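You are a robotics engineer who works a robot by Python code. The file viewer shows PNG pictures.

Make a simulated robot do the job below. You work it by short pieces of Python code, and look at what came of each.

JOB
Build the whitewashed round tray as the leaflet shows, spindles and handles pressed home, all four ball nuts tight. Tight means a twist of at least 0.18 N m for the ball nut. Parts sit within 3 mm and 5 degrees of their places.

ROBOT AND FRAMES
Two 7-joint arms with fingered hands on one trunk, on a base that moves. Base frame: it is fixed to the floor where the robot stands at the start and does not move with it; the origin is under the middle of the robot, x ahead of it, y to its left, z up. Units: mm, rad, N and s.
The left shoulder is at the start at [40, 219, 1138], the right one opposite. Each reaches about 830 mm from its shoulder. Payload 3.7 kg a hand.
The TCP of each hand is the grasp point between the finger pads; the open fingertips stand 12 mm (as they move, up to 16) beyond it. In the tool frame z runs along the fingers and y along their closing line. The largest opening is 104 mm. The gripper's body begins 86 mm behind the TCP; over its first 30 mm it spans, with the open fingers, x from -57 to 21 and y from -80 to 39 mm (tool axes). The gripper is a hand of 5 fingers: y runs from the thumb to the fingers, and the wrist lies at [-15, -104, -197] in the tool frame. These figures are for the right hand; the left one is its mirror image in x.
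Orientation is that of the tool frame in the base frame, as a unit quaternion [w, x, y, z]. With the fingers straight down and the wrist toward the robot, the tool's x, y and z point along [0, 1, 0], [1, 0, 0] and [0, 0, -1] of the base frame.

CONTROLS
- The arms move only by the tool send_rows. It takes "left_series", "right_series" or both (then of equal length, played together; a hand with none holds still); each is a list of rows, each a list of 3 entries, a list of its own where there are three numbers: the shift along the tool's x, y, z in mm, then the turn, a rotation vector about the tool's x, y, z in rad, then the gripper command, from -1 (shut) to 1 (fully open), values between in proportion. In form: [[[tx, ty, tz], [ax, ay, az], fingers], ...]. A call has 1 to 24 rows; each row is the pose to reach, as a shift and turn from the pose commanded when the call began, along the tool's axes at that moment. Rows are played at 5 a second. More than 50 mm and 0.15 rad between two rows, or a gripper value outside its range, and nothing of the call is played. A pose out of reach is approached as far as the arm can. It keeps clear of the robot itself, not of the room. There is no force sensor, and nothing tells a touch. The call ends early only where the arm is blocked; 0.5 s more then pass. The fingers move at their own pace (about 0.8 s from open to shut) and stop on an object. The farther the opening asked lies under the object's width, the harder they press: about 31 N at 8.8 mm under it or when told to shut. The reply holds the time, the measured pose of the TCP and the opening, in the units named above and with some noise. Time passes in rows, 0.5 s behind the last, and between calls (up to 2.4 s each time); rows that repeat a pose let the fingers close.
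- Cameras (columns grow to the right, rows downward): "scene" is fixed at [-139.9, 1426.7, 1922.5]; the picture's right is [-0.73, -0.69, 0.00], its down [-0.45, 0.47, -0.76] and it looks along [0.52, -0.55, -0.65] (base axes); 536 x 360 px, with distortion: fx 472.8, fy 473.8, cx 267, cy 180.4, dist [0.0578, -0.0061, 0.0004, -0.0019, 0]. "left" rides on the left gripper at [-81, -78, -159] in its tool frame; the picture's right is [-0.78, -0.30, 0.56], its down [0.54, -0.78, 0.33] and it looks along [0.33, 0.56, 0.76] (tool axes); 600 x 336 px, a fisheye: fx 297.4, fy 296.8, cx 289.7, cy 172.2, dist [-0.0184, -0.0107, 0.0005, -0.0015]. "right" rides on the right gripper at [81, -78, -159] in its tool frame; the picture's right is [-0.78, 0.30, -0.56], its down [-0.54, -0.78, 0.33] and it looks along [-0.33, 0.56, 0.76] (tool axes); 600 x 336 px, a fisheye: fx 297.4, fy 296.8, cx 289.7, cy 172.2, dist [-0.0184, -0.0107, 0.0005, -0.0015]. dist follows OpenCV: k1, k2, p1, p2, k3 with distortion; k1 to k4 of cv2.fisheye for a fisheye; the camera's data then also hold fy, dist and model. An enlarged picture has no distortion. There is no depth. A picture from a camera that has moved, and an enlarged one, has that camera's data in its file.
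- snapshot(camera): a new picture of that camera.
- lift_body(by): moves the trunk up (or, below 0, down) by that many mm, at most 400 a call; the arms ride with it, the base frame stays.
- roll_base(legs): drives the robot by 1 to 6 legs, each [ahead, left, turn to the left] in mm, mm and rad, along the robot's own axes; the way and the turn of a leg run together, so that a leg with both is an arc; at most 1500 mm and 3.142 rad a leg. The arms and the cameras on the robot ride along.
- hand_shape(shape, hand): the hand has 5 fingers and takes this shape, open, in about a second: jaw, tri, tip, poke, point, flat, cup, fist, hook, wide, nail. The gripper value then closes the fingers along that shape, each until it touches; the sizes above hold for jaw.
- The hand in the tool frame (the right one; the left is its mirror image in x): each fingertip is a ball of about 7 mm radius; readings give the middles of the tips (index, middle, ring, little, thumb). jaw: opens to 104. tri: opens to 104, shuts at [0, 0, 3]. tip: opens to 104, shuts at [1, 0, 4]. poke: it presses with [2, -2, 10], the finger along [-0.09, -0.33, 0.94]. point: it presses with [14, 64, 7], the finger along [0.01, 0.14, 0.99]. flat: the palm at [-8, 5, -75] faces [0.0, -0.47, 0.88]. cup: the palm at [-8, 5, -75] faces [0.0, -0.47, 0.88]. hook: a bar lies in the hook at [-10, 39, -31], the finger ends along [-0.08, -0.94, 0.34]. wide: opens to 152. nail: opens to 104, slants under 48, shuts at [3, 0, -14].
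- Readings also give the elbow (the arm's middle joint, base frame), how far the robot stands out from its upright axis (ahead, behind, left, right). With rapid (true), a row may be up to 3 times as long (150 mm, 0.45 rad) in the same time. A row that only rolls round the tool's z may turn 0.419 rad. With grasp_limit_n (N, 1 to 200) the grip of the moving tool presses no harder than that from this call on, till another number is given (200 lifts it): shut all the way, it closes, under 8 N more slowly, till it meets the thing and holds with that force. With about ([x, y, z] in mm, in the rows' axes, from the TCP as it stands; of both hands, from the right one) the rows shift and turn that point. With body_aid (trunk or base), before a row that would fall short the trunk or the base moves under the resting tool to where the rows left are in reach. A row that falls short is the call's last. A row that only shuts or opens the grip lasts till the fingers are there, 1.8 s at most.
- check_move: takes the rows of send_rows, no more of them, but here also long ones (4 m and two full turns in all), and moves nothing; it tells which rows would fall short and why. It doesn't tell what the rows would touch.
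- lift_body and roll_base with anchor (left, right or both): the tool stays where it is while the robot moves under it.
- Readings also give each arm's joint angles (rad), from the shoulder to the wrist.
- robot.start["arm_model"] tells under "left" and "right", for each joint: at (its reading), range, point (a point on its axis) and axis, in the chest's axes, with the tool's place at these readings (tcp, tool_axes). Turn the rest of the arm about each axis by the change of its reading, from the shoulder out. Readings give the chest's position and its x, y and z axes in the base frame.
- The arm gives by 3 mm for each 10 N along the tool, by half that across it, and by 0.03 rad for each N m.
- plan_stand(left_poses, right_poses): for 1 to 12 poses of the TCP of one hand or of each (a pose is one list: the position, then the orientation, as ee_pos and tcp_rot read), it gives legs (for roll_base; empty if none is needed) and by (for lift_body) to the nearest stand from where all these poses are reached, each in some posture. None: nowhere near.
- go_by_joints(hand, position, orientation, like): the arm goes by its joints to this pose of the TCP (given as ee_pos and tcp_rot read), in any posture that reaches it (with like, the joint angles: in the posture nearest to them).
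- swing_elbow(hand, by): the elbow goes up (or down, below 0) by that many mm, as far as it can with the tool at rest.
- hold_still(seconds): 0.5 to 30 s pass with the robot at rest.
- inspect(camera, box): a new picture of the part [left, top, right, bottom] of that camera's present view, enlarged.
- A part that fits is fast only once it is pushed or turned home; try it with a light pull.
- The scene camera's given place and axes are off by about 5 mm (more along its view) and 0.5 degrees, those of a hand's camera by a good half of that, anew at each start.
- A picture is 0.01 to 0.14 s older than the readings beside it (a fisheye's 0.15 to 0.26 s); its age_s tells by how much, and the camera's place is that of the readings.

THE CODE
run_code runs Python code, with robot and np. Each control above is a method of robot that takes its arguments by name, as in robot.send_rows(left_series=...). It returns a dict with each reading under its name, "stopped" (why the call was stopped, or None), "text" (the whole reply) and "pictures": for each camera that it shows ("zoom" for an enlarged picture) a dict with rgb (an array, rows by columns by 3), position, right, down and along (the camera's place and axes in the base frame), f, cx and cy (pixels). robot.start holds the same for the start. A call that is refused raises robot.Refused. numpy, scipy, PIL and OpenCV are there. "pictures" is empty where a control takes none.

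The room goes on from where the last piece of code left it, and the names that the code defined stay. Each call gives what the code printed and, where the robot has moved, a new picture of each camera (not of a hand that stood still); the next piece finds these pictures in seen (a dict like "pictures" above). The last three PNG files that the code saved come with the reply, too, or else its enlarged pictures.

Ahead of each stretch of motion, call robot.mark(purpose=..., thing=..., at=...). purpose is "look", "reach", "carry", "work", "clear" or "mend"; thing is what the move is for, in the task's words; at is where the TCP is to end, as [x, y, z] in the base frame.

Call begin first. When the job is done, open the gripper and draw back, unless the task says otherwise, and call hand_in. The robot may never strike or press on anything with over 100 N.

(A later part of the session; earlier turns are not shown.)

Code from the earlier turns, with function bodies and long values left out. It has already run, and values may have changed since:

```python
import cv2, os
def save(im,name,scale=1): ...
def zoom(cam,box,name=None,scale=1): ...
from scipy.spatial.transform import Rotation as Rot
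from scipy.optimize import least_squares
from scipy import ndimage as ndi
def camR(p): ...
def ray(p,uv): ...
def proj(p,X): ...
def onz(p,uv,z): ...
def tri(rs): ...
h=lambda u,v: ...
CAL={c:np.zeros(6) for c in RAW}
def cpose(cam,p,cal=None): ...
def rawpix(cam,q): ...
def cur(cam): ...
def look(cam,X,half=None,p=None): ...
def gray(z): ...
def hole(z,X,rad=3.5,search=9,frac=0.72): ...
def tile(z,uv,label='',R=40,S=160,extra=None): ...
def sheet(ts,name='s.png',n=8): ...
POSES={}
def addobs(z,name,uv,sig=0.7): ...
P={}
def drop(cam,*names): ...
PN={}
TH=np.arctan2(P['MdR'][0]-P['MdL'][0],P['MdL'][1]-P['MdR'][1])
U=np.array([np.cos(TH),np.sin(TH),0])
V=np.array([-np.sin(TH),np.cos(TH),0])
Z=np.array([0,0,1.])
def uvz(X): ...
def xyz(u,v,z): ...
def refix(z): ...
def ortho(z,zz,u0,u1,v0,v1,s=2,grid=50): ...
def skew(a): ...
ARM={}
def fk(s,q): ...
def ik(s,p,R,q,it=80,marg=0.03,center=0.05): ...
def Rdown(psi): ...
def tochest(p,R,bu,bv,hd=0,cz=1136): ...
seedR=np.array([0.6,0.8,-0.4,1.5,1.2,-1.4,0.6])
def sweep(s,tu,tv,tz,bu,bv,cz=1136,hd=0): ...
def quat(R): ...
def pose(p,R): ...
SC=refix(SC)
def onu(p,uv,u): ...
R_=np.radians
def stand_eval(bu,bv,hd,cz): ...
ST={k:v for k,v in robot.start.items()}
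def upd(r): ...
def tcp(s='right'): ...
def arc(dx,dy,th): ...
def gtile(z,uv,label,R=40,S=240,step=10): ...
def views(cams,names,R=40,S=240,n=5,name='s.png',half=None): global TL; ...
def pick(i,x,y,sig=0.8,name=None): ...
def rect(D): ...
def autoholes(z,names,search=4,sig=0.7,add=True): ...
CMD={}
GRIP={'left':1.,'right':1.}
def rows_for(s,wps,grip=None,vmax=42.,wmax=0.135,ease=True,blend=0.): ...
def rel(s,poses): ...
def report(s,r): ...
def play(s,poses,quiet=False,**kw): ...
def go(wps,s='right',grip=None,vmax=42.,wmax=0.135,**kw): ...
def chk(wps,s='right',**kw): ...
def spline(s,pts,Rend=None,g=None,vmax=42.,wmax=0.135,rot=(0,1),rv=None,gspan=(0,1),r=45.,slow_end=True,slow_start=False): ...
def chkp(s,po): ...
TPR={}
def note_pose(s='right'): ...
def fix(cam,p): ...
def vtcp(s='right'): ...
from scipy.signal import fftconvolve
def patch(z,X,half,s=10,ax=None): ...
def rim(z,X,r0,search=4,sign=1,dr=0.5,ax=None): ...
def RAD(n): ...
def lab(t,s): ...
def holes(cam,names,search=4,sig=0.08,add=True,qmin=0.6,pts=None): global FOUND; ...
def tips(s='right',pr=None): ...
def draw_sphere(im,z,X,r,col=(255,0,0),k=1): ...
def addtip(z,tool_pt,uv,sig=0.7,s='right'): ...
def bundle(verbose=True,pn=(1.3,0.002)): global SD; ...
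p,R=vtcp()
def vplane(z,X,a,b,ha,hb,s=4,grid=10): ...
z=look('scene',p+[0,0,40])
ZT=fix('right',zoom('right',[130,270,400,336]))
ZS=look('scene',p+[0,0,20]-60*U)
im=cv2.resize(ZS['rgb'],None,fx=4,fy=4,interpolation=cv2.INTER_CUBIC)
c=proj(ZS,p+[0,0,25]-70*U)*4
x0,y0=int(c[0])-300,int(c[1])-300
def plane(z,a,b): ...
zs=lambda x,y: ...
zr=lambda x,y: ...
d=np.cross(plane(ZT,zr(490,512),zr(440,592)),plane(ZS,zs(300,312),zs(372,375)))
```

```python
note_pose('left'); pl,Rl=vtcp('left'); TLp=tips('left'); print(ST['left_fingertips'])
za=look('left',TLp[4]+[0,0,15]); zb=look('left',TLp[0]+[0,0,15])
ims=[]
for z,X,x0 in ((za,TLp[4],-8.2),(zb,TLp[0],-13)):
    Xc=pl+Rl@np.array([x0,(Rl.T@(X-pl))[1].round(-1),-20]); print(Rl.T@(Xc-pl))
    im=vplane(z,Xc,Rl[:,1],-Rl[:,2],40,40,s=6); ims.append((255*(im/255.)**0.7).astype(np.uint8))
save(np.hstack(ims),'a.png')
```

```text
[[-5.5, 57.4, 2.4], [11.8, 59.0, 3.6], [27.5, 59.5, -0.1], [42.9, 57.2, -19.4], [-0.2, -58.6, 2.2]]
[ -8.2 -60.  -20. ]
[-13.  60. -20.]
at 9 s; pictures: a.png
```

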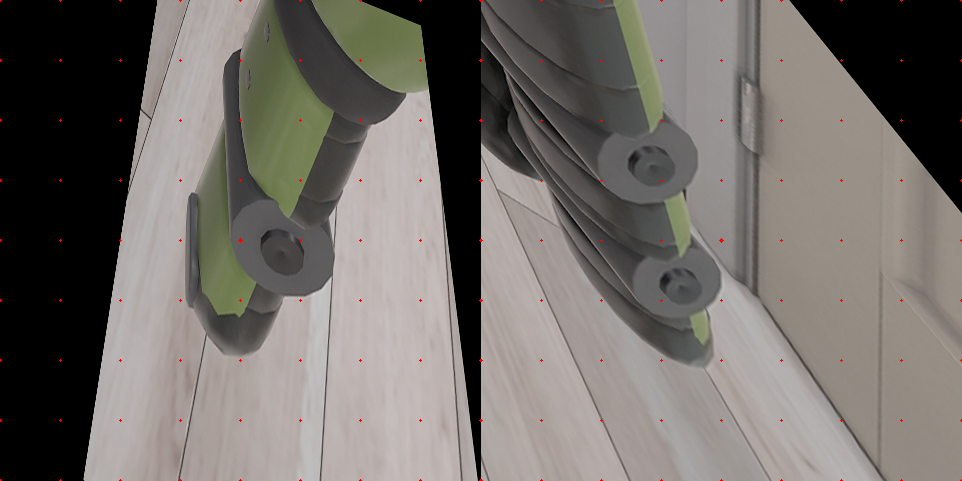

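```python
TAU=R_(28)
def endpose(s,C,yaw=0.,gap=0.,tau=TAU,rad=163.6):
    """hand at the end of the plank whose mid-thickness centre is C; gap = air between the middle fingertip and the end"""
    sg=-1 if s=='right' else 1; Rz=Rot.from_rotvec([0,0,yaw]).as_matrix(); out=Rz@V*sg
    y=out*np.cos(tau)-Z*np.sin(tau); z=-Z*np.cos(tau)-out*np.sin(tau); R=np.array([np.cross(y,z),y,z]).T
    R=Rot.from_rotvec([0,0,-sg*R_(3.5)]).as_matrix()@R
    tip=np.array([11.*sg,59,3.6]); return np.asarray(C)+out*(rad+7+gap)-R@tip,R
FJ=np.array([[6,59,3],[-11,59,4],[-28,60,0],[-43,57,-19],[0,-60,2]],float)
C0=(P['MdL']+P['MdR'])/2-9*Z; CT=np.mean([P[k] for k in('RfL','RfR','RnL','RnR')],0); CT[2]=890
for s in ('right','left'):
    p,R=endpose(s,C0); F=FJ*([1,1,1] if s=='right' else [-1,1,1]); W=F@R.T+p-C0; print(s,[uvz(w).round(1) for w in W],np.hypot(W[:,0],W[:,1])-7)
def evalp(s,p,R,st,seed=None):
    q=seedR.copy() if seed is None else seed; Rs=Rdown(R_(st[2])); rv=Rot.from_matrix(R@Rs.T).as_rotvec()
    for t in (0,0.5,1): q,e,pts=ik(s,*tochest(p,Rot.from_rotvec(rv*t).as_matrix()@Rs,st[0],st[1],R_(st[2]),1136),q,it=45)
    a=ARM[s]; m=np.minimum(q-a['lo'],a['hi']-q); return round(e),round(float(m.min()),2),int(m.argmin())
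for st in [(232,0,0),(232,60,0),(232,120,0),(232,160,-10),(232,0,10),(232,-60,10)]:
    print('pick',st,[evalp(s,*endpose(s,C0+dz*Z),st,ARM[s]['q0'].copy()) for s in('right','left') for dz in(0,130)])
for st in [(232,385,30),(232,400,20),(232,450,20),(232,560,0)]:
    print('place',st,[evalp(s,*endpose(s,CT+dz*Z),st,ARM[s]['q0'].copy()) for s in('right','left') for dz in(0,110)])
```

```text
right [array([  17. , -169.8,    0.5]), array([  -0. , -170.4,   -0.4]), array([ -16.8, -174.2,    2.7]), array([ -31.4, -181.4,   20.9]), array([  4.6, -65.8,  57.3])] [163.69 163.41 168.02 177.08  58.96]
left [array([ 17. , 169.8,   0.5]), array([ -0. , 170.4,  -0.4]), array([-16.8, 174.2,   2.7]), array([-31.4, 181.4,  20.9]), array([ 4.6, 65.8, 57.3])] [163.69 163.41 168.02 177.08  58.96]
pick (232, 0, 0) [(0, 0.42, 5), (0, 0.31, 5), (184, 0.03, 1), (151, 0.03, 1)]
pick (232, 60, 0) [(0, 0.42, 5), (0, 0.29, 5), (260, 0.03, 1), (230, 0.03, 1)]
pick (232, 120, 0) [(0, 0.41, 5), (0, 0.27, 5), (336, 0.03, 1), (310, 0.03, 1)]
pick (232, 160, -10) [(0, 0.43, 5), (0, 0.29, 5), (276, 0.03, 1), (248, 0.03, 1)]
pick (232, 0, 10) [(0, 0.4, 5), (0, 0.28, 5), (305, 0.03, 1), (278, 0.03, 1)]
pick (232, -60, 10) [(0, 0.4, 6), (0, 0.31, 5), (243, 0.03, 1), (213, 0.03, 1)]
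place (232, 385, 30) [(33, 0.03, 6), (5, 0.03, 6), (257, 0.03, 1), (236, 0.03, 1)]
place (232, 400, 20) [(11, 0.03, 6), (0, 0.1, 6), (129, 0.03, 1), (101, 0.03, 1)]
place (232, 450, 20) [(9, 0.03, 6), (0, 0.11, 6), (163, 0.03, 1), (136, 0.03, 1)]
place (232, 560, 0) [(0, 0.3, 6), (0, 0.4, 5), (15, 0.03, 1), (14, 0.03, 1)]
at 9 s; pictures: none, as the robot has not moved
```

```python
def endpose(s,C,yaw=0.,gap=0.,tau=TAU,rad=163.6):
    sg=-1 if s=='right' else 1; Rz=Rot.from_rotvec([0,0,yaw]).as_matrix(); out=Rz@V*sg
    y=out*np.cos(tau)-Z*np.sin(tau); z=-Z*np.cos(tau)-out*np.sin(tau); R=np.array([np.cross(y,z),y,z]).T
    R=Rot.from_rotvec([0,0,sg*R_(3.5)]).as_matrix()@R
    tip=np.array([11.*sg,59,3.6]); return np.asarray(C)+out*(rad+7+gap)-R@tip,R
p,R=endpose('right',C0); W=FJ@R.T+p-C0; print(np.hypot(W[:,0],W[:,1])-7)
rng=np.random.default_rng(0)
def allik(s,p,R,st,n=14,cz=1136):
    a=ARM[s]; out=[]
    for i in range(n):
        q,e,pts=ik(s,*tochest(p,R,st[0],st[1],R_(st[2]),cz),rng.uniform(a['lo'],a['hi']),it=90)
        if e<2 and not any(np.abs(q-o[0]).max()<0.5 for o in out): out.append((q,np.minimum(q-a['lo'],a['hi']-q).min(),pts[3]))
    return out
for s in('right','left'):
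    for o in allik(s,*endpose(s,C0),(232,-37,0)): print(s,o[0],round(o[1],2),o[2].round())
print(ST['right_joint angles'],ST['left_joint angles'])
```

```text
[165.75 163.41 165.98 173.42  62.35]
right [ 1.72  0.44 -1.83  1.39 -1.49  1.54 -0.58] 0.47 [ 331. -339.   38.]
left [ 1.71  0.45 -1.82  1.39 -1.5   1.54 -0.59] 0.47 [330. 337.  38.]
left [ 1.67  0.46 -1.75  1.4   1.6  -1.58  2.56] 0.43 [331. 340.  27.]
[1.887, 2.203, -1.696, 1.936, 1.276, -1.136, 0.272] [0.096, 1.459, 0.562, 1.953, 1.487, -1.614, 0.321]
at 9 s; pictures: none, as the robot has not moved
```

```python
sd=np.array([1.67,0.46,-1.75,1.4,1.6,-1.58,2.56])
def ev(s,p,R,st,seed,cz=1136):
    q,e,pts=ik(s,*tochest(p,R,st[0],st[1],R_(st[2]),cz),seed,it=80); a=ARM[s]; m=np.minimum(q-a['lo'],a['hi']-q); return round(e),round(float(m.min()),2),int(m.argmin())
for u in (165,190,215):
  for dv in (0,60):
    print(u,dv,'pick',[ev(s,*endpose(s,C0+dz*Z),(u,-37+dv,0),sd) for s in('right','left') for dz in(0,130)],'place',[ev(s,*endpose(s,CT+dz*Z),(u,600+dv,0),sd) for s in('right','left') for dz in(0,110)])
SC=refix(SC); print('other cabinet',[uvz(onz(SC,h(*x),0)) for x in [(600,172),(760,232),(1060,345)]])
```

```text
165 0 pick [(0, 0.38, 5), (0, 0.24, 5), (0, 0.39, 5), (0, 0.24, 5)] place [(0, 0.42, 5), (0, 0.32, 5), (0, 0.42, 5), (0, 0.32, 5)]
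165 60 pick [(0, 0.39, 5), (0, 0.24, 5), (0, 0.37, 5), (0, 0.22, 5)] place [(0, 0.41, 5), (0, 0.3, 5), (0, 0.4, 6), (0, 0.32, 5)]
190 0 pick [(0, 0.4, 5), (0, 0.27, 5), (0, 0.4, 5), (0, 0.27, 5)] place [(0, 0.38, 6), (0, 0.34, 5), (0, 0.39, 6), (0, 0.34, 5)]
190 60 pick [(0, 0.4, 5), (0, 0.27, 5), (0, 0.39, 5), (0, 0.26, 5)] place [(0, 0.41, 5), (0, 0.32, 5), (0, 0.32, 6), (0, 0.36, 5)]
215 0 pick [(0, 0.42, 5), (0, 0.3, 5), (0, 0.42, 5), (0, 0.3, 5)] place [(0, 0.31, 6), (0, 0.37, 5), (0, 0.31, 6), (0, 0.37, 5)]
215 60 pick [(0, 0.41, 5), (0, 0.29, 5), (0, 0.42, 5), (0, 0.3, 5)] place [(0, 0.41, 6), (0, 0.33, 5), (0, 0.24, 6), (0, 0.34, 6)]
other cabinet [array([ 685.4 , -832.96,    0.  ]), array([ 368.18, -826.8 ,    0.  ]), array([-156.45, -815.38,    0.  ])]
at 9 s; pictures: none, as the robot has not moved
```

```python
def base_leg(u,v,hd):
    x,y,th=ST['robot x, y, heading']; T=xyz(u,v,0); d=Rot.from_rotvec([0,0,-th]).apply([T[0]-x,T[1]-y,0]); return arc(d[0],d[1],TH+R_(hd)-th)
def resync(s):
    """commanded pose after a move of the base, from the two readings"""
    note_pose(s); CMD[s]=vtcp(s); print(s,'resync',uvz(CMD[s][0]).round(1),'psi %.2f'%np.degrees(np.arctan2(CMD[s][1][:,1]@V,CMD[s][1][:,1]@U)),'z',uvz(CMD[s][1][:,2]).round(4)*1000)
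pr,_=endpose('right',C0)
robot.mark(purpose='reach',thing='middle plank',at=[float(x) for x in pr])
r=upd(robot.hand_shape(shape='jaw',hand='right'))
r=upd(robot.roll_base(legs=[base_leg(185,0,0)],anchor='right')); print(r['text'])
resync('right');resync('left')
```

```text
clock: 17.9
left_ee_pos: [463.6, 559.3, 1097.5]
left_tcp_rot: [0.0, 0.628, 0.778, -0.002]
left_opening: 103.5
left_shape: jaw
left_fingertips: [[-5.5, 57.4, 2.4], [11.8, 59.0, 3.6], [27.5, 59.5, -0.1], [42.9, 57.2, -19.4], [-0.2, -58.6, 2.2]]
left_joint angles: [0.098, 1.463, 0.562, 1.955, 1.491, -1.616, 0.325]
left_elbow: [126.5, 577.9, 1115.3]
right_ee_pos: [749.6, 128.7, 934.3]
right_tcp_rot: [0.0, 0.629, 0.778, 0.0]
right_opening: 99.1
right_shape: jaw
right_fingertips: [[6.2, 59.6, 3.5], [-11.0, 59.0, 4.2], [-27.8, 60.0, -0.1], [-43.1, 57.9, -20.0], [0.4, -60.4, 1.9]]
right_joint angles: [1.73, 0.354, -1.801, 1.573, 1.08, -1.203, 1.368]
right_elbow: [580.9, -192.1, 1184.5]
trunk travel left (down, up): [-375.0, 97.0]
robot x, y, heading: [181.3, 38.1, 0.219]
stands out: [650.0, 360.0, 601.0, 377.0]
chest position: [182.9, 42.8, 1138.4]
chest axes: [[0.9773, 0.2119, -0.0018], [-0.2119, 0.9773, -0.002], [0.0013, 0.0023, 1.0]]
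right resync [760.2 -28.4 934.2] psi 0.18 z [   -0.2    -0.7 -1000. ]
left resync [ 568.9  452.2 1096.9] psi 0.22 z [   -2.1    -1.9 -1000. ]
at 18 s; pictures: scene, right, left
```

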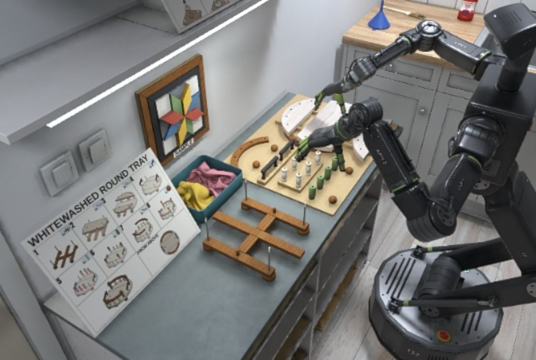

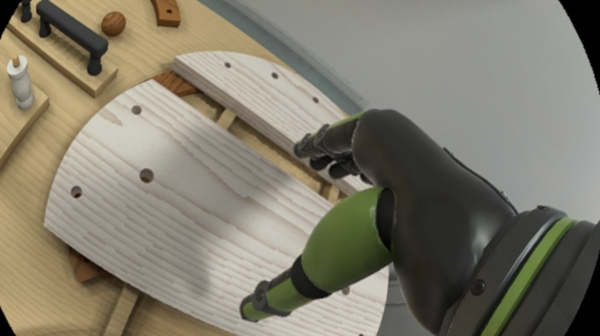

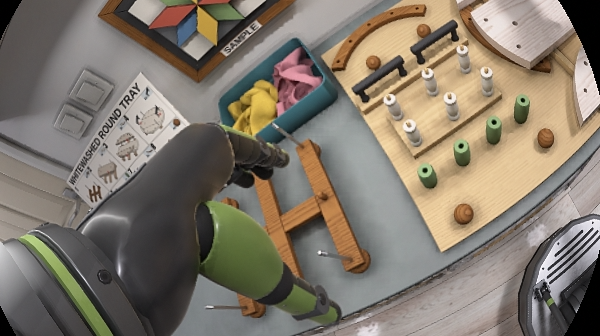

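```python
ts=holes('right',['MdL','MhLf','MhLn','MhRn','F1','F2','F3','A5'])+holes('left',['MdL','MhLf','MhLn','N1','A1','A2','A3','A4','A5','G1','G2','G3','G4'])
sheet(ts,'a.png',n=11); bundle()
views(['left'],['RfR','RnL','RnR','DR'],R=50,S=200,n=6)
```

```text
scene [ 1.7   0.13 17.14] [-3.67  0.97 -0.33] +- [2.2 1.6 3.5] [0.9 1.3 1.1]
left [-1.28 -0.89 -2.48] [ 4.78 -5.27  4.63] +- [1.2 1.1 1.3] [1.6 1.6 1.5]
right [-0.7   3.57  2.56] [-0.61 -0.37 -3.61] +- [0.7 0.5 1.2] [1.3 1.7 1.5]
rms 0.31 bad [] tips [-0.5  0.  -0.2  0.6 -0.1  0.2  0.4 -0.9]
at 18 s; pictures: a.png, s.png
```

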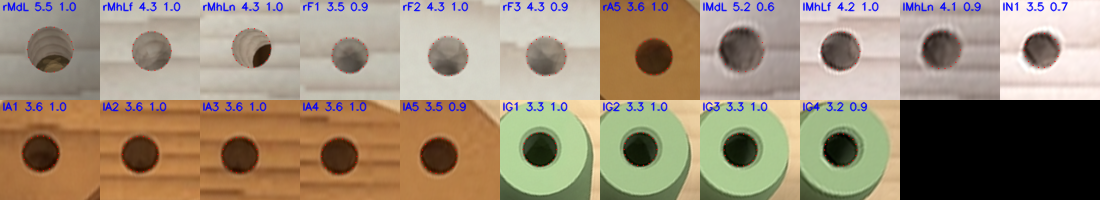

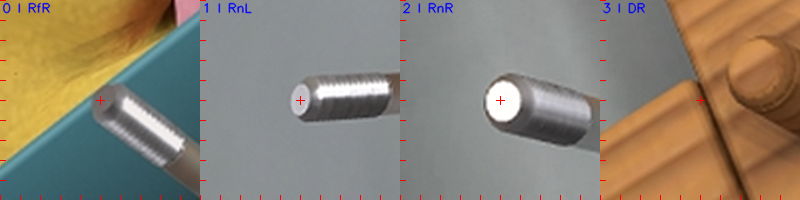

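```python
pick(0,107,100);pick(1,300,100);pick(2,503,101); bundle(False); resync('right');resync('left')
C0=(P['MdL']+P['MdR'])/2-9*Z; yaw0=np.arctan2(-(P['MdL']-P['MdR'])@U,(P['MdL']-P['MdR'])@V); print(uvz(C0),yaw0)
def resample(s,po,n):
    allp=[(CMD[s][0],CMD[s][1],GRIP[s])]+po; m=len(po); out=[]
    for k in range(1,n+1):
        x=k/n*m; i=min(int(x),m-1); t=x-i; a,b=allp[i],allp[i+1]
        out.append((a[0]+(b[0]-a[0])*t,a[1]@Rot.from_rotvec(Rot.from_matrix(a[1].T@b[1]).as_rotvec()*t).as_matrix(),a[2]+(b[2]-a[2])*t))
    return out
def play2(pl,pr,**kw):
    n=max(len(pl),len(pr))
    if len(pl)<n: pl=resample('left',pl,n)
    if len(pr)<n: pr=resample('right',pr,n)
    while pl:
        n=len(pl); k=n if n<=24 else int(np.ceil(n/np.ceil(n/24))); a,pl,b,pr=pl[:k],pl[k:],pr[:k],pr[k:]
        r=upd(robot.send_rows(left_series=rel('left',a),right_series=rel('right',b),**kw))
        for s,c in(('left',a),('right',b)): CMD[s]=(c[-1][0].copy(),c[-1][1].copy()); GRIP[s]=c[-1][2]; report(s,r)
        if r['stopped'] or 'short' in r['text']: print(r['text']); raise RuntimeError('short')
    return r
pR,RRr=endpose('right',C0+32*Z,yaw0,gap=7); pL,RLl=endpose('left',C0+32*Z,yaw0,gap=7)
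poR=spline('right',[pR+25*Z,pR],RRr,rot=(0.0,0.9)); poL=spline('left',[pL+90*Z,pL],RLl,rot=(0,0.9),r=70)
chkp('right',poR); chkp('left',poL)
def lowest(s,po):
    F=FJ*([1,1,1] if s=='right' else [-1,1,1]); return np.array([(F@R.T+p)[:,2].min()-7 for p,R,g in po]).round()
print(lowest('right',poR),lowest('left',poL))
```

```text
right resync [759.9 -28.5 935.4] psi 0.18 z [    0.4    -0.6 -1000. ]
left resync [ 568.6  451.1 1096.6] psi 0.23 z [   -0.5    -2.5 -1000. ]
[755.86 -37.66 874.89] -0.0023598124563044497
14 rows: every row is in reach
15 rows: every row is in reach
[924. 924. 924. 924. 923. 923. 923. 923. 923. 923. 923. 922. 914. 900.] [1078. 1070. 1062. 1053. 1045. 1037. 1029. 1021. 1013. 1006.  996.  973.  940.  913.  900.]
at 18 s; pictures: scene
```

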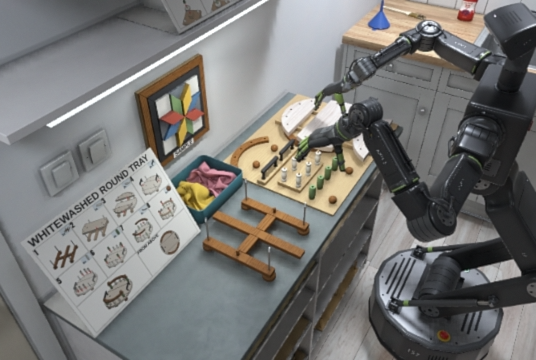

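```python
for n in ['S1','S2','S3','S4','S5','S6']: print(n,uvz(P[n]))
assert min(uvz(P[n])[1] for n in ['S3','S6'])>186
r=play2(poL,poR); print(ST['left_joint angles'],ST['right_joint angles'],ST['left_elbow'],ST['right_elbow'])
```

```text
S1 [756.86 337.9  916.  ]
S2 [758.16 268.7  916.  ]
S3 [757.71 197.5  916.  ]
S4 [703.28 339.26 916.  ]
S5 [702.9  268.43 916.  ]
S6 [702.77 197.2  916.  ]
t=22.8 left cmd [770.2  90.3 937.8] psi 93.4 err [ 0.9 -0.9 -0.4] None rot [-0.  3. -5.] open 103.3 
t=22.8 right cmd [ 769.6 -165.7  937.8] psi -93.6 err [-0.6 -0.6  1.4] None rot [ 3. -3. -3.] open 99.1 
[1.607, 0.269, -1.541, 1.082, 1.48, -1.74, 2.423] [1.662, 0.483, -1.635, 1.204, 1.541, -1.681, 2.351] [463.2, 389.2, 1146.3] [577.8, -228.6, 1161.2]
at 23 s; pictures: scene, right, left
```

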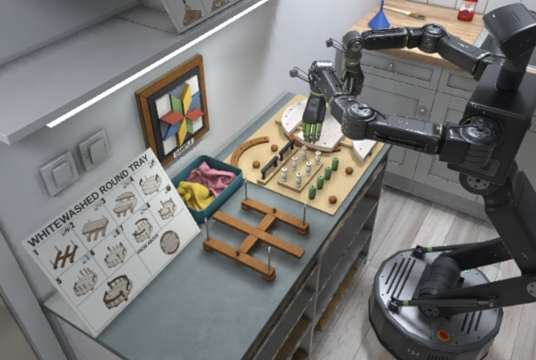

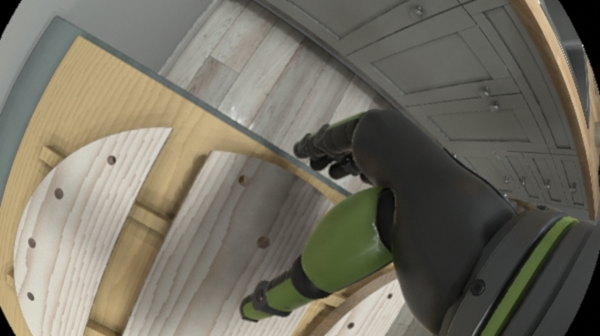

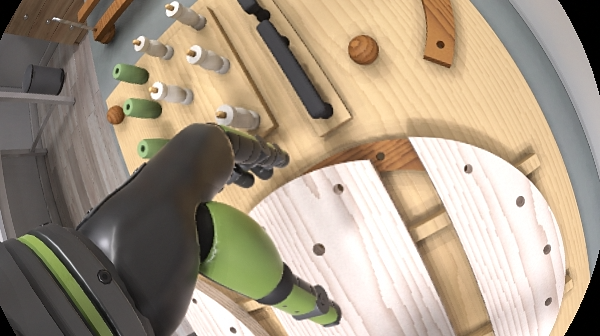

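```python
note_pose('left');note_pose('right')
ts=holes('right',['MdR','MhRf','F2','F3','F4','F5','N4'])+holes('left',['MdL','MhLf','F1','F2','F3','F4','A5','G2','G3'])
sheet(ts,'a.png',n=8); bundle()
C0=(P['MdL']+P['MdR'])/2-9*Z; yaw0=np.arctan2(-(P['MdL']-P['MdR'])@U,(P['MdL']-P['MdR'])@V); print(uvz(C0),yaw0)
ims=[]
for s in('left','right'):
    p,R=vtcp(s); print(s,uvz(p-CMD[s][0]),uvz(Rot.from_matrix(R@CMD[s][1].T).as_rotvec())*1000,ST[s+'_fingertips'])
    T=tips(s); print([uvz(t-C0).round(1) for t in T[:3]])
    z=look(s,T[0]); im=(255*(z['rgb']/255.)**0.65).astype(np.uint8)
    for X in T: draw_sphere(im,z,X,7)
    c=proj(z,T[0]); ims.append(cv2.getRectSubPix(im,(400,400),(float(c[0]),float(c[1]))))
T=tips('left'); z=look('scene',T[1]); k=3; im=cv2.resize(z['rgb'],None,fx=k,fy=k,interpolation=cv2.INTER_CUBIC); im=(255*(im/255.)**0.65).astype(np.uint8)
for X in T: draw_sphere(im,z,X,7,k=k)
c=(proj(z,T[1])*k); ims.append(cv2.getRectSubPix(im,(400,400),(float(c[0]),float(c[1]))))
save(np.hstack(ims),'b.png')
```

```text
scene [ 1.55  0.37 18.04] [-2.97  1.1   0.8 ] +- [1.7 1.3 2.3] [0.7 1.  0.9]
left [-1.08 -1.22 -2.08] [ 6.27 -4.72  4.25] +- [0.8 0.7 0.9] [1.2 1.  1.2]
right [-0.75  3.62  2.69] [-0.62  0.67 -2.32] +- [0.5 0.4 0.8] [1.1 1.  1.2]
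rms 0.4 bad [] tips [-0.7 -0.1 -0.4  0.4 -0.1  0.4  0.5 -0.9]
[755.7  -38.04 875.34] -0.0033793301512002666
left [ 1.09 -0.07 -0.03] [ 0.62  2.74 -3.44] [[-5.5, 57.4, 2.4], [11.8, 59.0, 3.6], [27.5, 59.5, -0.1], [42.9, 57.2, -19.4], [-0.2, -58.6, 2.2]]
[array([ 18.3, 178. ,  33.4]), array([  1. , 177.9,  31.6]), array([-14.8, 179.2,  34.7])]
right [0.26 0.14 0.31] [ 3.93 -2.92 -0.72] [[6.2, 59.6, 3.5], [-11.0, 59.0, 4.2], [-27.8, 60.0, -0.1], [-43.1, 57.9, -20.0], [0.4, -60.4, 1.9]]
[array([  17.2, -178.6,   31.5]), array([   0.1, -176.7,   31.1]), array([ -16.9, -178.5,   34.4])]
at 23 s; pictures: a.png, b.png
```

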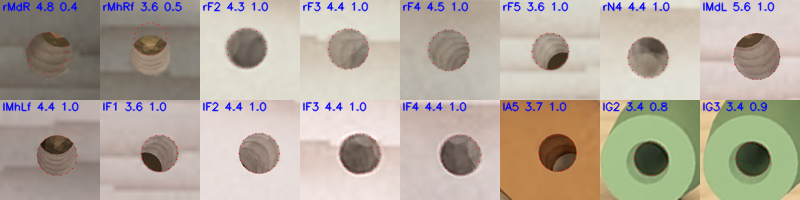

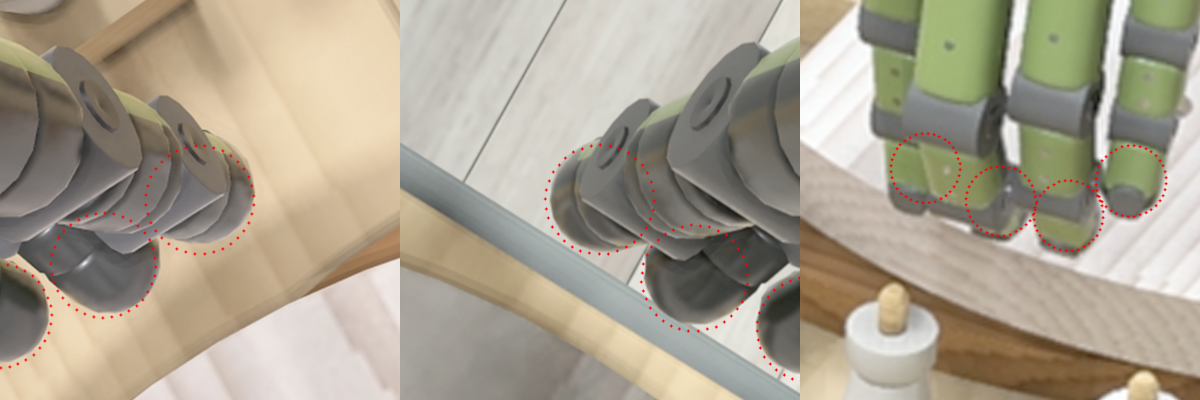

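```python
def sh(s,du=0,dv=0,dz=0,g=None,base=None):
    p,R=base or CMD[s]; return (p+xyz(du,dv,dz),R,GRIP[s] if g is None else g)
pl=[sh('left',-1,0,-14),sh('left',-1,-0.5,-26),sh('left',-1,-2,-31),sh('left',-1,-6,-31),sh('left',-1,-9.5,-31),sh('left',-1,-12.6,-31)]
pr=[sh('right',0,0,-14),sh('right',0,0,-26),sh('right',0,1,-30.6),sh('right',0,4.8,-30.6),sh('right',0,8.3,-30.6),sh('right',0,11.4,-30.6)]
r=play2(pl,pr)
for s in('left','right'):
    note_pose(s); print(ST[s+'_fingertips'],[uvz(t-C0).round(1) for t in tips(s)[:3]])
```

```text
t=24.5 left cmd [769.2  77.7 906.8] psi 93.4 err [ 0.7  0.5 -0.8] None rot [ 6.  3. -3.] open 103.4 
t=24.5 right cmd [ 769.6 -154.3  907.2] psi -93.6 err [ 0.8 -1.4  0.2] None rot [-1. -1.  1.] open 99.1 
[[-5.9, 58.8, 3.1], [11.0, 60.8, 3.5], [27.5, 59.5, -0.1], [42.9, 57.2, -19.4], [-0.2, -58.6, 2.2]] [array([ 17. , 167.6,   0.7]), array([ -0. , 168.3,  -0.6]), array([-16.5, 167.9,   3.3])]
[[6.2, 59.6, 3.5], [-10.0, 60.8, 4.4], [-27.8, 60.0, -0.1], [-43.1, 57.9, -20.0], [0.4, -60.4, 1.9]] [array([  17.4, -168.6,    1.6]), array([   1.2, -168.2,    0.3]), array([ -16.6, -168.4,    4.6])]
at 24 s; pictures: scene, right, left
```

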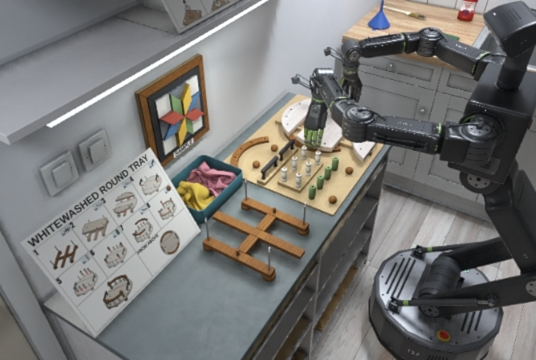

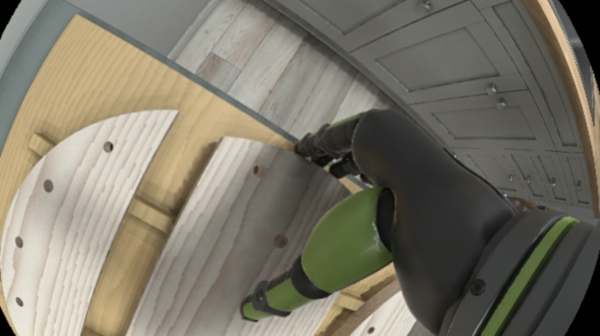

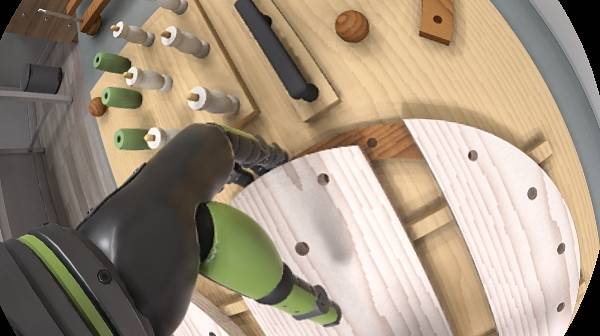

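```python
def pnp(s,names,search=4,extra=(),pn=(1.0,0.0015),show=None):
    """correct this pose of the hand camera from mapped holes (the map stays as it is)"""
    pid=note_pose(s); ts=holes(s,names,search=search,add=False); o,R=POSES[pid]
    ob=[(P[n],(f[1]-[f[0]['cx'],f[0]['cy']])/f[0]['f'],0.1/np.linalg.norm(P[n]-o)) for n,f in FOUND.items()]
    ob+=[(X,(uv-np.array([z['cx'],z['cy']]))/z['f'],0.15/np.linalg.norm(X-o)) for X,z,uv in extra]
    ps=np.array([pn[0]]*3+[pn[1]]*3)
    def res(d):
        e=CAL[s]+d; r=[(d-TPR[pid]/2)/ps]
        for X,xy,sg in ob:
            q=Rot.from_rotvec(-e[3:]).apply(R.T@(X-o)-e[:3]); r.append((q[:2]/q[2]-xy)/sg)
        return np.concatenate(r)
    f=least_squares(res,np.zeros(6),loss='soft_l1',f_scale=2.5,x_scale=ps); PN[pid]=f.x
    p,Rt=vtcp(s); print(s,'pnp n=%d maxres %.1f'%(len(ob),np.abs(f.fun[6:]).max() if ob else 0),'tcp',uvz(p).round(1),'minus cmd',uvz(p-CMD[s][0]).round(1),(uvz(Rot.from_matrix(Rt@CMD[s][1].T).as_rotvec())*1000).round(1))
    if show: sheet(ts,show,n=12)
    return ts
ts=pnp('left',['F1','F2','F3','F4','A5','G2','G3'])+pnp('right',['F2','F3','F4','F5','N4'])
ts+=holes('left',['MdL','MhLf'],add=False); print({n:uvz(f[2]-P[n]) for n,f in FOUND.items()})
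ims=[]
for s in('left','right'):
    T=tips(s); z=look(s,T[1]); im=(255*(z['rgb']/255.)**0.65).astype(np.uint8); ims.append(im)
save(np.hstack(ims),'b.png')
```

```text
left pnp n=7 maxres 1.6 tcp [769.7  78.7 906.3] minus cmd [ 0.5  1.  -0.4] [ 4.7  2.9 -3.6]
right pnp n=5 maxres 0.6 tcp [ 769.5 -154.5  908.8] minus cmd [-0.1 -0.3  1.6] [-0.1 -2.  -1.1]
{'MdL': array([-0.02, -0.03,  0.  ]), 'MhLf': array([-0.04,  0.06,  0.  ])}
at 24 s; pictures: b.png
```

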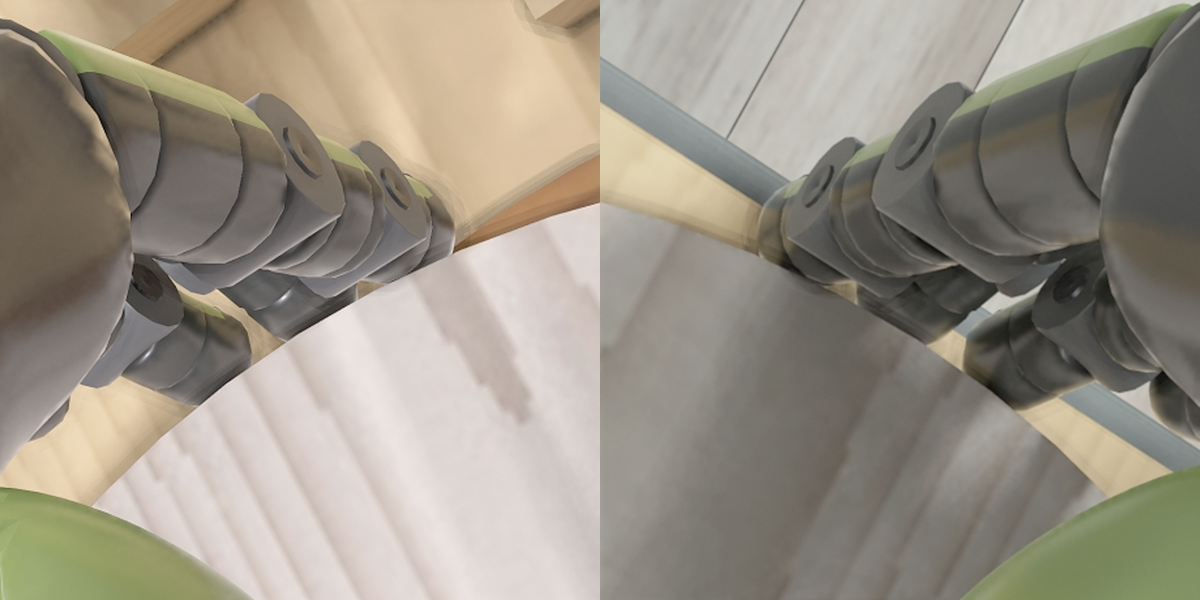

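```python
robot.mark(purpose='carry',thing='middle plank',at=[float(x) for x in endpose('right',CT)[0]])
pl=[sh('left',0,-2,0),sh('left',0,-3.5,0),sh('left',0,-3.5,3),sh('left',0,-3.5,10),sh('left',0,-3.5,20)]
pr=[sh('right',0,2,-0.5),sh('right',0,3.5,-1),sh('right',0,3.5,2),sh('right',0,3.5,9),sh('right',0,3.5,19)]
r=play2(pl,pr)
ts=pnp('left',['F1','F2','F3','F4','A5','G2','G3'])+pnp('right',['F2','F3','F4','F5','N4'])
Q={n:P[n]+20*Z for n in P if n[0]=='M'}
ts=holes('left',['MdL','MhLf'],add=False,pts=Q); print({n:uvz(f[2]-Q[n]) for n,f in FOUND.items()})
ts+=holes('right',['MdR','MhRf'],add=False,pts=Q); print({n:uvz(f[2]-Q[n]) for n,f in FOUND.items()})
print(ST['left_fingertips'],ST['right_fingertips'])
z=look('scene',C0+20*Z); save(z['rgb'],'a.png',1.5)
```

```text
t=26.0 left cmd [769.2  74.2 926.8] psi 93.4 err [ 0.   2.7 -1.4] None rot [10.  5. -4.] open 101.6 
t=26.0 right cmd [ 769.6 -150.8  926.2] psi -93.6 err [-0.8 -5.6 -0.5] None rot [-7.  2. -0.] open 96.3 
left pnp n=7 maxres 14.0 tcp [770.7  80.4 925. ] minus cmd [ 1.5  6.2 -1.7] [18.6  5.   0.3]
right pnp n=5 maxres 2.1 tcp [ 769.6 -157.5  924.4] minus cmd [-0.  -6.8 -1.8] [-12.1   1.7  -6.1]
{'MhLf': array([-2.82,  0.41,  0.  ])}
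{}
[[-5.9, 58.8, 3.1], [11.2, 60.5, 4.1], [27.5, 59.5, -0.1], [42.9, 57.2, -19.4], [-0.2, -58.6, 2.2]] [[6.3, 58.5, 1.7], [-10.0, 60.8, 4.4], [-26.8, 59.9, 0.1], [-43.1, 57.9, -20.0], [0.4, -60.4, 1.9]]
at 32 s; pictures: scene, right, left, a.png
```

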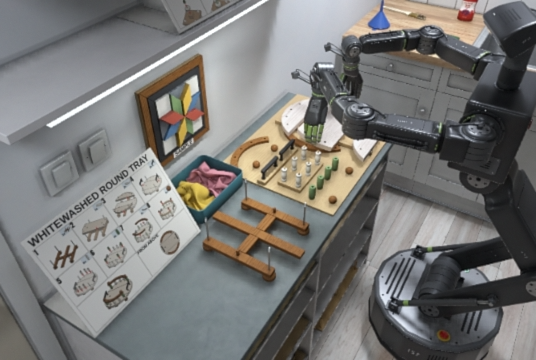

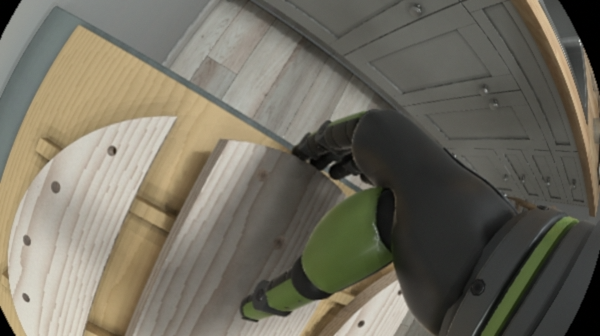

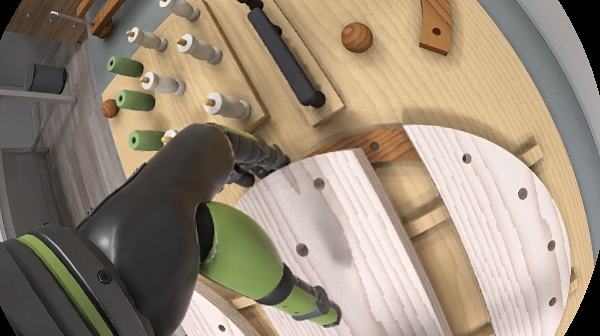

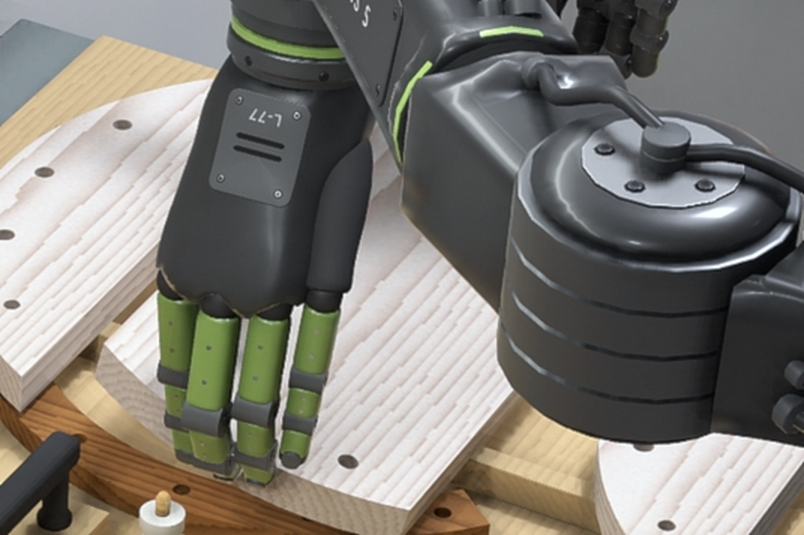

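```python
ims=[]
for s in('left','right'):
    T=tips(s); z=look(s,T[1],half=55); im=(255*(z['rgb']/255.)**0.65).astype(np.uint8); ims.append(im)
save(np.hstack(ims),'b.png')
z=look('scene',tips('left')[1]); im=cv2.resize(z['rgb'],None,fx=2,fy=2,interpolation=cv2.INTER_CUBIC); save(im,'a.png')
```

```text
at 35 s; pictures: b.png, a.png
```

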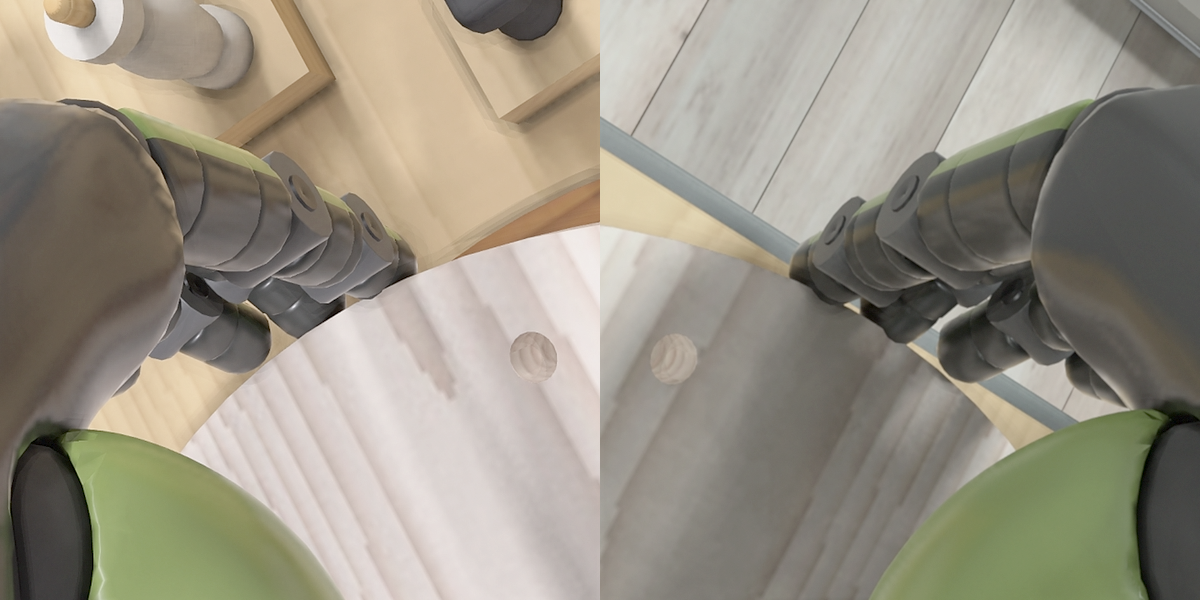

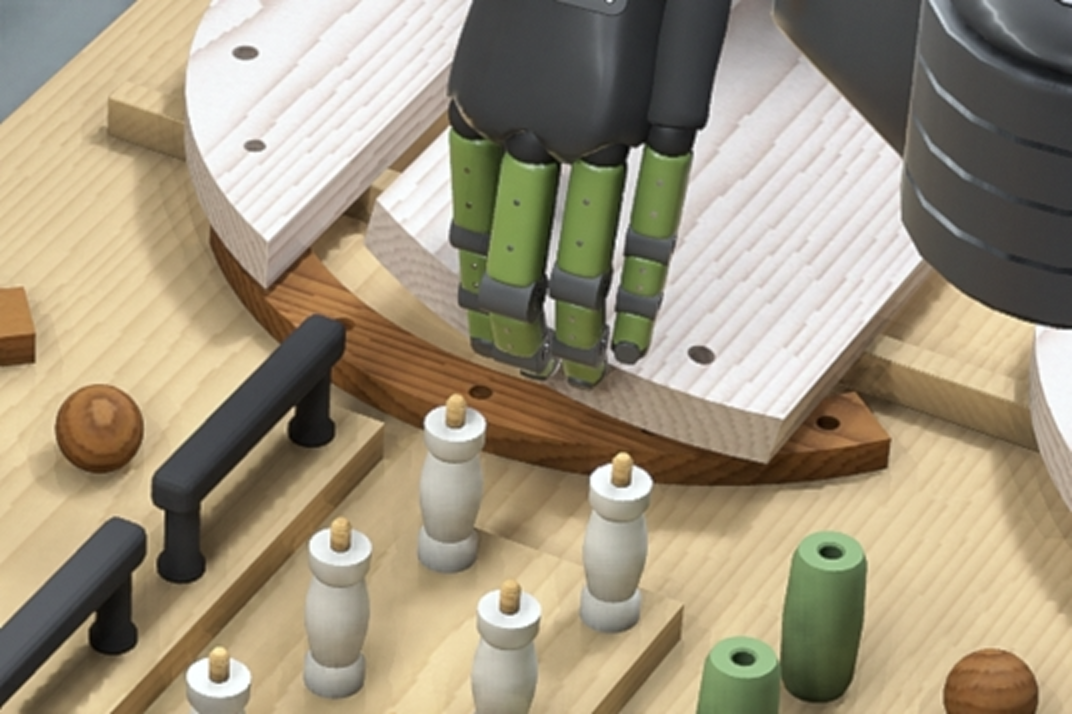

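```python
def rim(z,X,r0,search=4,sign=0,dr=0.375,ax=None):
    s=10; half=int(np.ceil(r0+search+2)); im=patch(z,X,half,s,ax); g=np.log(ndi.gaussian_filter(im.astype(float),(1.5,1.5,0))+8)
    gy,gx=np.gradient(g,axis=(0,1)); xx_,xy_,yy_=(gx*gx).sum(2),(gx*gy).sum(2),(gy*gy).sum(2); m=np.sqrt(xx_+yy_); cap=np.percentile(m,88); sc=np.minimum(m,cap)/(m*m+1e-12)
    xx_,xy_,yy_=xx_*sc,xy_*sc,yy_*sc
    best=None; n=g.shape[0]; c0=n//2; yy,xx=np.mgrid[:n,:n]
    for r in np.arange(r0-dr,r0+dr+.01,0.125):
        k=int(r*s+5); y,x=np.mgrid[-k:k+1,-k:k+1]; d=np.hypot(x,y)+1e-9; w=np.exp(-(d-r*s)**2/2/1.0**2); w/=w.sum()
        A=fftconvolve(xx_,w*x*x/d/d,'same')+2*fftconvolve(xy_,w*x*y/d/d,'same')+fftconvolve(yy_,w*y*y/d/d,'same'); A[np.hypot(xx-c0,yy-c0)>search*s]=-9
        i=np.unravel_index(A.argmax(),A.shape)
        if best is None or A[i]>best[0]: best=(A[i],i,r)
    cy,cx=best[1]; r=best[2]*s; th=np.linspace(0,2*np.pi,72,endpoint=False); rr=np.arange(-4,4.01,0.25)
    xs=cx+np.outer(np.cos(th),r+rr); ys=cy+np.outer(np.sin(th),r+rr); dp=np.sqrt(sum(np.gradient(ndi.map_coordinates(g[...,k],[ys,xs],order=3,mode='nearest'),axis=1)**2 for k in range(3)))
    j=dp.argmax(1); ex,ey=xs[np.arange(72),j],ys[np.arange(72),j]; ok=(j>0)&(j<len(rr)-1)
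    if ok.sum()<20: return None
    f=least_squares(lambda c:np.hypot(ex[ok]-c[0],ey[ok]-c[1])-c[2],[cx,cy,r],loss='cauchy',f_scale=0.8); c=f.x; q=(np.abs(f.fun)<1.6).sum()/72
    a,b=(U,V) if ax is None else ax
    Xc=np.asarray(X)-(c[1]-c0)/s*a-(c[0]-c0)/s*b
    t=im.copy()
    for a_ in th[::4]: cv2.circle(t,(int(round(c[0]+c[2]*np.cos(a_))),int(round(c[1]+c[2]*np.sin(a_)))),1,(255,0,0),-1)
    return Xc,c[2]/s,q,cv2.resize(t,(100,100),interpolation=cv2.INTER_AREA)
def RAD(n): return 5.5 if n[:2]=='Md' else 4.3 if n[:2]=='Mh' else (3.6 if n[1] in '15' else 4.3) if n[0] in 'FN' else 3.3 if n[0]=='G' else 3.6
RC=np.array([U,V,Z]).T
wD=np.linalg.norm(P['MdL']-P['MdR'])/2; wH=np.linalg.norm(P['MhLf']-P['MhRf'])/2; print(wD,wH)
MID=dict(MdL=(0,wD,0),MdR=(0,-wD,0),MhLf=(40,wH,0),MhLn=(-40,wH,0),MhRf=(40,-wH,0),MhRn=(-40,-wH,0))
def fitobj(model,c,R,seen_by,search=5,prior=(5,5,5,.05,.05,.05),qmin=0.6,it=2,cams=None):
    """pose of a flat part from its holes; model in (u,v,z) part axes"""
    c=np.array(c,float); c0,R0=c.copy(),R.copy(); zs={}
    for cam,names in seen_by.items():
        p=cur(cam)
        for n in names:
            z=look(cam,c+R@np.array(model[n]),p=p)
            if z is not None:
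                for k in('position','right','down','along'): z[k]=p[k]
                zs[cam,n]=z
    for k in range(it):
        ob=[];ts=[]
        for (cam,n),z in zs.items():
            f=rim(z,c+R@np.array(model[n]),RAD(n),search if k==0 else min(search,2.5),ax=(R[:,0],R[:,1]))
            if f is None: continue
            ts.append(lab(f[3],f'{cam[0]}{n} {f[1]:.1f} {f[2]:.1f}'))
            if f[2]>=qmin: ob.append((n,z,proj(z,f[0]),cam))
        def res(x):
            Rn=Rot.from_rotvec(RC@x[3:]).as_matrix()@R0; cn=c0+RC@x[:3]; r=[x/np.array(prior)]
            for n,z,uv,cam in ob:
                X=cn+Rn@np.array(model[n]); r.append((proj(z,X)-uv)/z['f']*np.linalg.norm(X-z['position'])/(0.3 if cam=='scene' else 0.15))
            return np.concatenate(r)
        f=least_squares(res,np.zeros(6),loss='soft_l1',f_scale=2,x_scale=prior); R=Rot.from_rotvec(RC@f.x[3:]).as_matrix()@R0; c=c0+RC@f.x[:3]
    print('part',uvz(c).round(2),'rot(u,v,z) mrad',(uvz(Rot.from_matrix(R@RC.T).as_rotvec())*1000).round(1),'n',len(ob),'res',np.abs(f.fun[6:]).max().round(1) if ob else None)
    return c,R,ts
cM,RM=C0+9*Z+13*Z-2*U,Rot.from_rotvec(-V*R_(10)).as_matrix()@RC
for i in range(2):
    r=upd(robot.hold_still(seconds=0.5)); report('left',r);report('right',r); note_pose('left'); note_pose('right')
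    cM,RM,ts=fitobj(MID,cM,RM,{'left':['MdL','MhLf'],'right':['MdR','MhRf'],'scene':['MhLn']},search=8,prior=(8,5,8,.03,.15,.03))
print(ST['left_fingertips'],ST['right_fingertips']); sheet(ts)
```

```text
100.61728309658957 137.91145709558003
t=37.9 left cmd [769.2  74.2 926.8] psi 93.4 err [ 0.5  4.4 -2.3] None rot [16.  4.  3.] open 101.7 
t=37.9 right cmd [ 769.6 -150.8  926.2] psi -93.6 err [-0.5 -7.  -1.1] None rot [-13.   1.  -2.] open 96.7 
part [754.2  -39.23 897.76] rot(u,v,z) mrad [  10.7 -211.4   -6.5] n 5 res 2.3
t=41.7 left cmd [769.2  74.2 926.8] psi 93.4 err [ 0.5  4.3 -2.4] None rot [16.  4.  3.] open 101.6 
t=41.7 right cmd [ 769.6 -150.8  926.2] psi -93.6 err [-0.6 -6.9 -1.2] None rot [-13.   1.  -2.] open 96.5 
part [754.29 -39.31 897.7 ] rot(u,v,z) mrad [  10.  -211.4   -6.1] n 5 res 2.1
[[-5.8, 55.6, 4.6], [10.9, 59.6, 4.3], [27.3, 60.0, 0.4], [42.9, 57.2, -19.4], [0.2, -60.3, 2.2]] [[5.8, 56.2, 4.0], [-11.0, 59.0, 3.7], [-27.8, 58.9, -0.3], [-43.1, 57.9, -20.0], [0.4, -60.4, 1.9]]
at 43 s; pictures: scene, s.png
```

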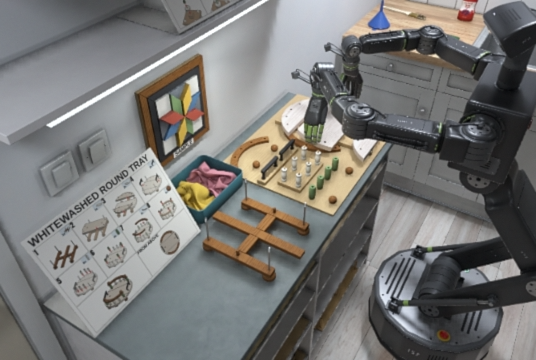

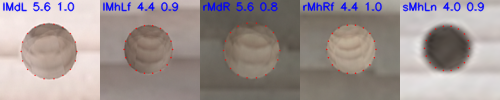

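```python
robot.mark(purpose='mend',thing='middle plank',at=[float(x) for x in CMD['right'][0]-22*Z])
pl=[sh('left',0,0,-8),sh('left',0,0,-15),sh('left',0,0,-18.5),sh('left',0,0,-19),sh('left',0,6,-19.5),sh('left',0,12,-20),sh('left',0,14,-21)]
pr=[sh('right',0,0,-8),sh('right',0,0,-15),sh('right',0,0,-18.5),sh('right',0,0,-19),sh('right',0,-6,-19.5),sh('right',0,-12,-20),sh('right',0,-14,-21)]
r=play2(pl,pr); print(ST['left_fingertips'],ST['right_fingertips'])
ts=pnp('left',['F1','F2','F3','F4','A5'])+pnp('right',['F2','F3','F4','F5','N4'])
cM,RM,ts=fitobj(MID,C0+9*Z,RC,{'left':['MdL','MhLf'],'right':['MdR','MhRf'],'scene':['MhLn']},search=6,prior=(5,5,1,.003,.003,.03)); sheet(ts)
for s in('left','right'): print([uvz(t-cM+9*Z).round(1) for t in tips(s)[:3]])
```

```text
t=45.0 left cmd [769.2  88.2 905.8] psi 93.4 err [ 1.  -0.1 -0.4] None rot [ 6. -0. -0.] open 100.7 
t=45.0 right cmd [ 769.6 -164.8  905.2] psi -93.6 err [-0.3 -1.7  1.5] None rot [ 1.  1. -0.] open 95.0 
[[-5.4, 48.4, 5.2], [10.8, 58.4, 4.0], [27.3, 60.0, 0.4], [42.9, 57.2, -19.4], [0.2, -59.5, 2.5]] [[5.9, 48.5, 4.6], [-10.4, 58.7, 4.6], [-27.8, 58.9, -0.3], [-43.1, 57.9, -20.0], [1.0, -59.7, 0.9]]
left pnp n=5 maxres 4.4 tcp [769.7  87.  906.7] minus cmd [ 0.4 -1.2  0.9] [ 1.9  3.  -4.5]
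right pnp n=4 maxres 1.1 tcp [ 769.2 -164.5  907.3] minus cmd [-0.4  0.2  2.2] [ 1.9 -0.3 -0.5]
part [754.41 -38.92 885.1 ] rot(u,v,z) mrad [-0.8 -1.5 -1.5] n 5 res 2.8
[array([ 18.4, 166.5,   3.4]), array([  1.7, 175. ,  -0.2]), array([-15. , 177.2,   2.3])]
[array([  18.1, -166.5,    4.3]), array([   1.3, -174.4,   -0.5]), array([ -16.2, -175.8,    3.7])]
at 47 s; pictures: scene, right, left, s.png
```

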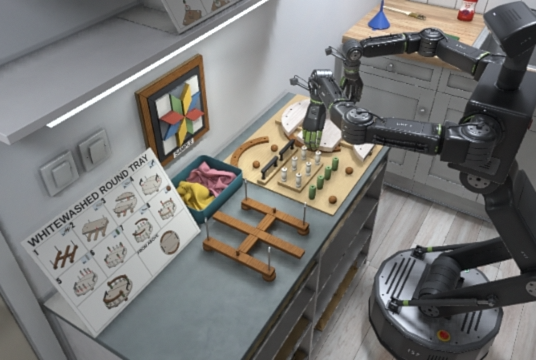

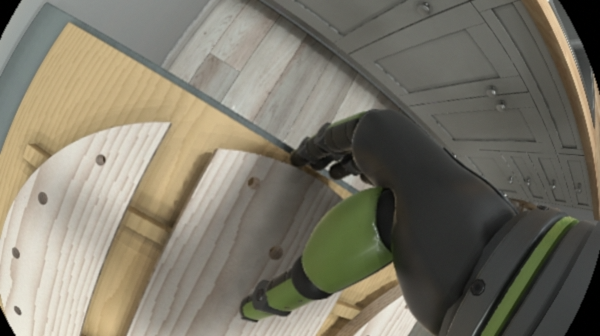

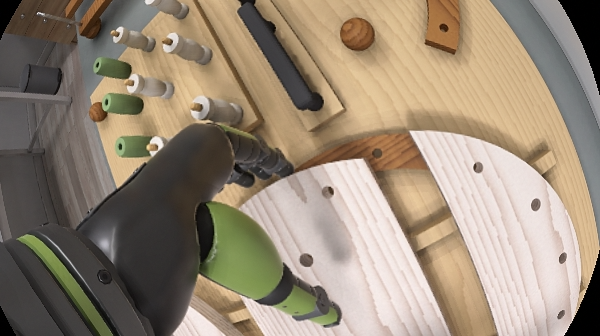

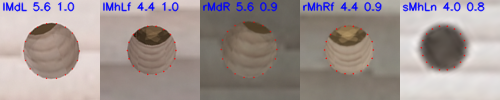

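```python
for s in('left','right'): r=upd(robot.hand_shape(shape='jaw',hand=s))
print(ST['left_fingertips'],ST['right_fingertips'])
for s in('left','right'): note_pose(s); print([uvz(t-cM+9*Z).round(1) for t in tips(s)[:3]])
```

```text
[[-6.0, 58.8, 1.6], [11.2, 58.5, 4.2], [27.3, 60.0, 0.4], [42.9, 57.2, -19.4], [0.2, -59.5, 2.5]] [[6.0, 55.1, 4.1], [-10.4, 58.7, 4.3], [-27.8, 58.9, -0.3], [-43.1, 57.9, -20.0], [1.0, -59.7, 0.9]]
[array([ 18.1, 177.2,   0.6]), array([  1. , 174.7,  -1.5]), array([-15.2, 176.9,   1.2])]
[array([  17.6, -173.3,    1. ]), array([   1. , -175.3,   -0.9]), array([ -16.5, -176.5,    3.1])]
at 49 s; pictures: scene
```

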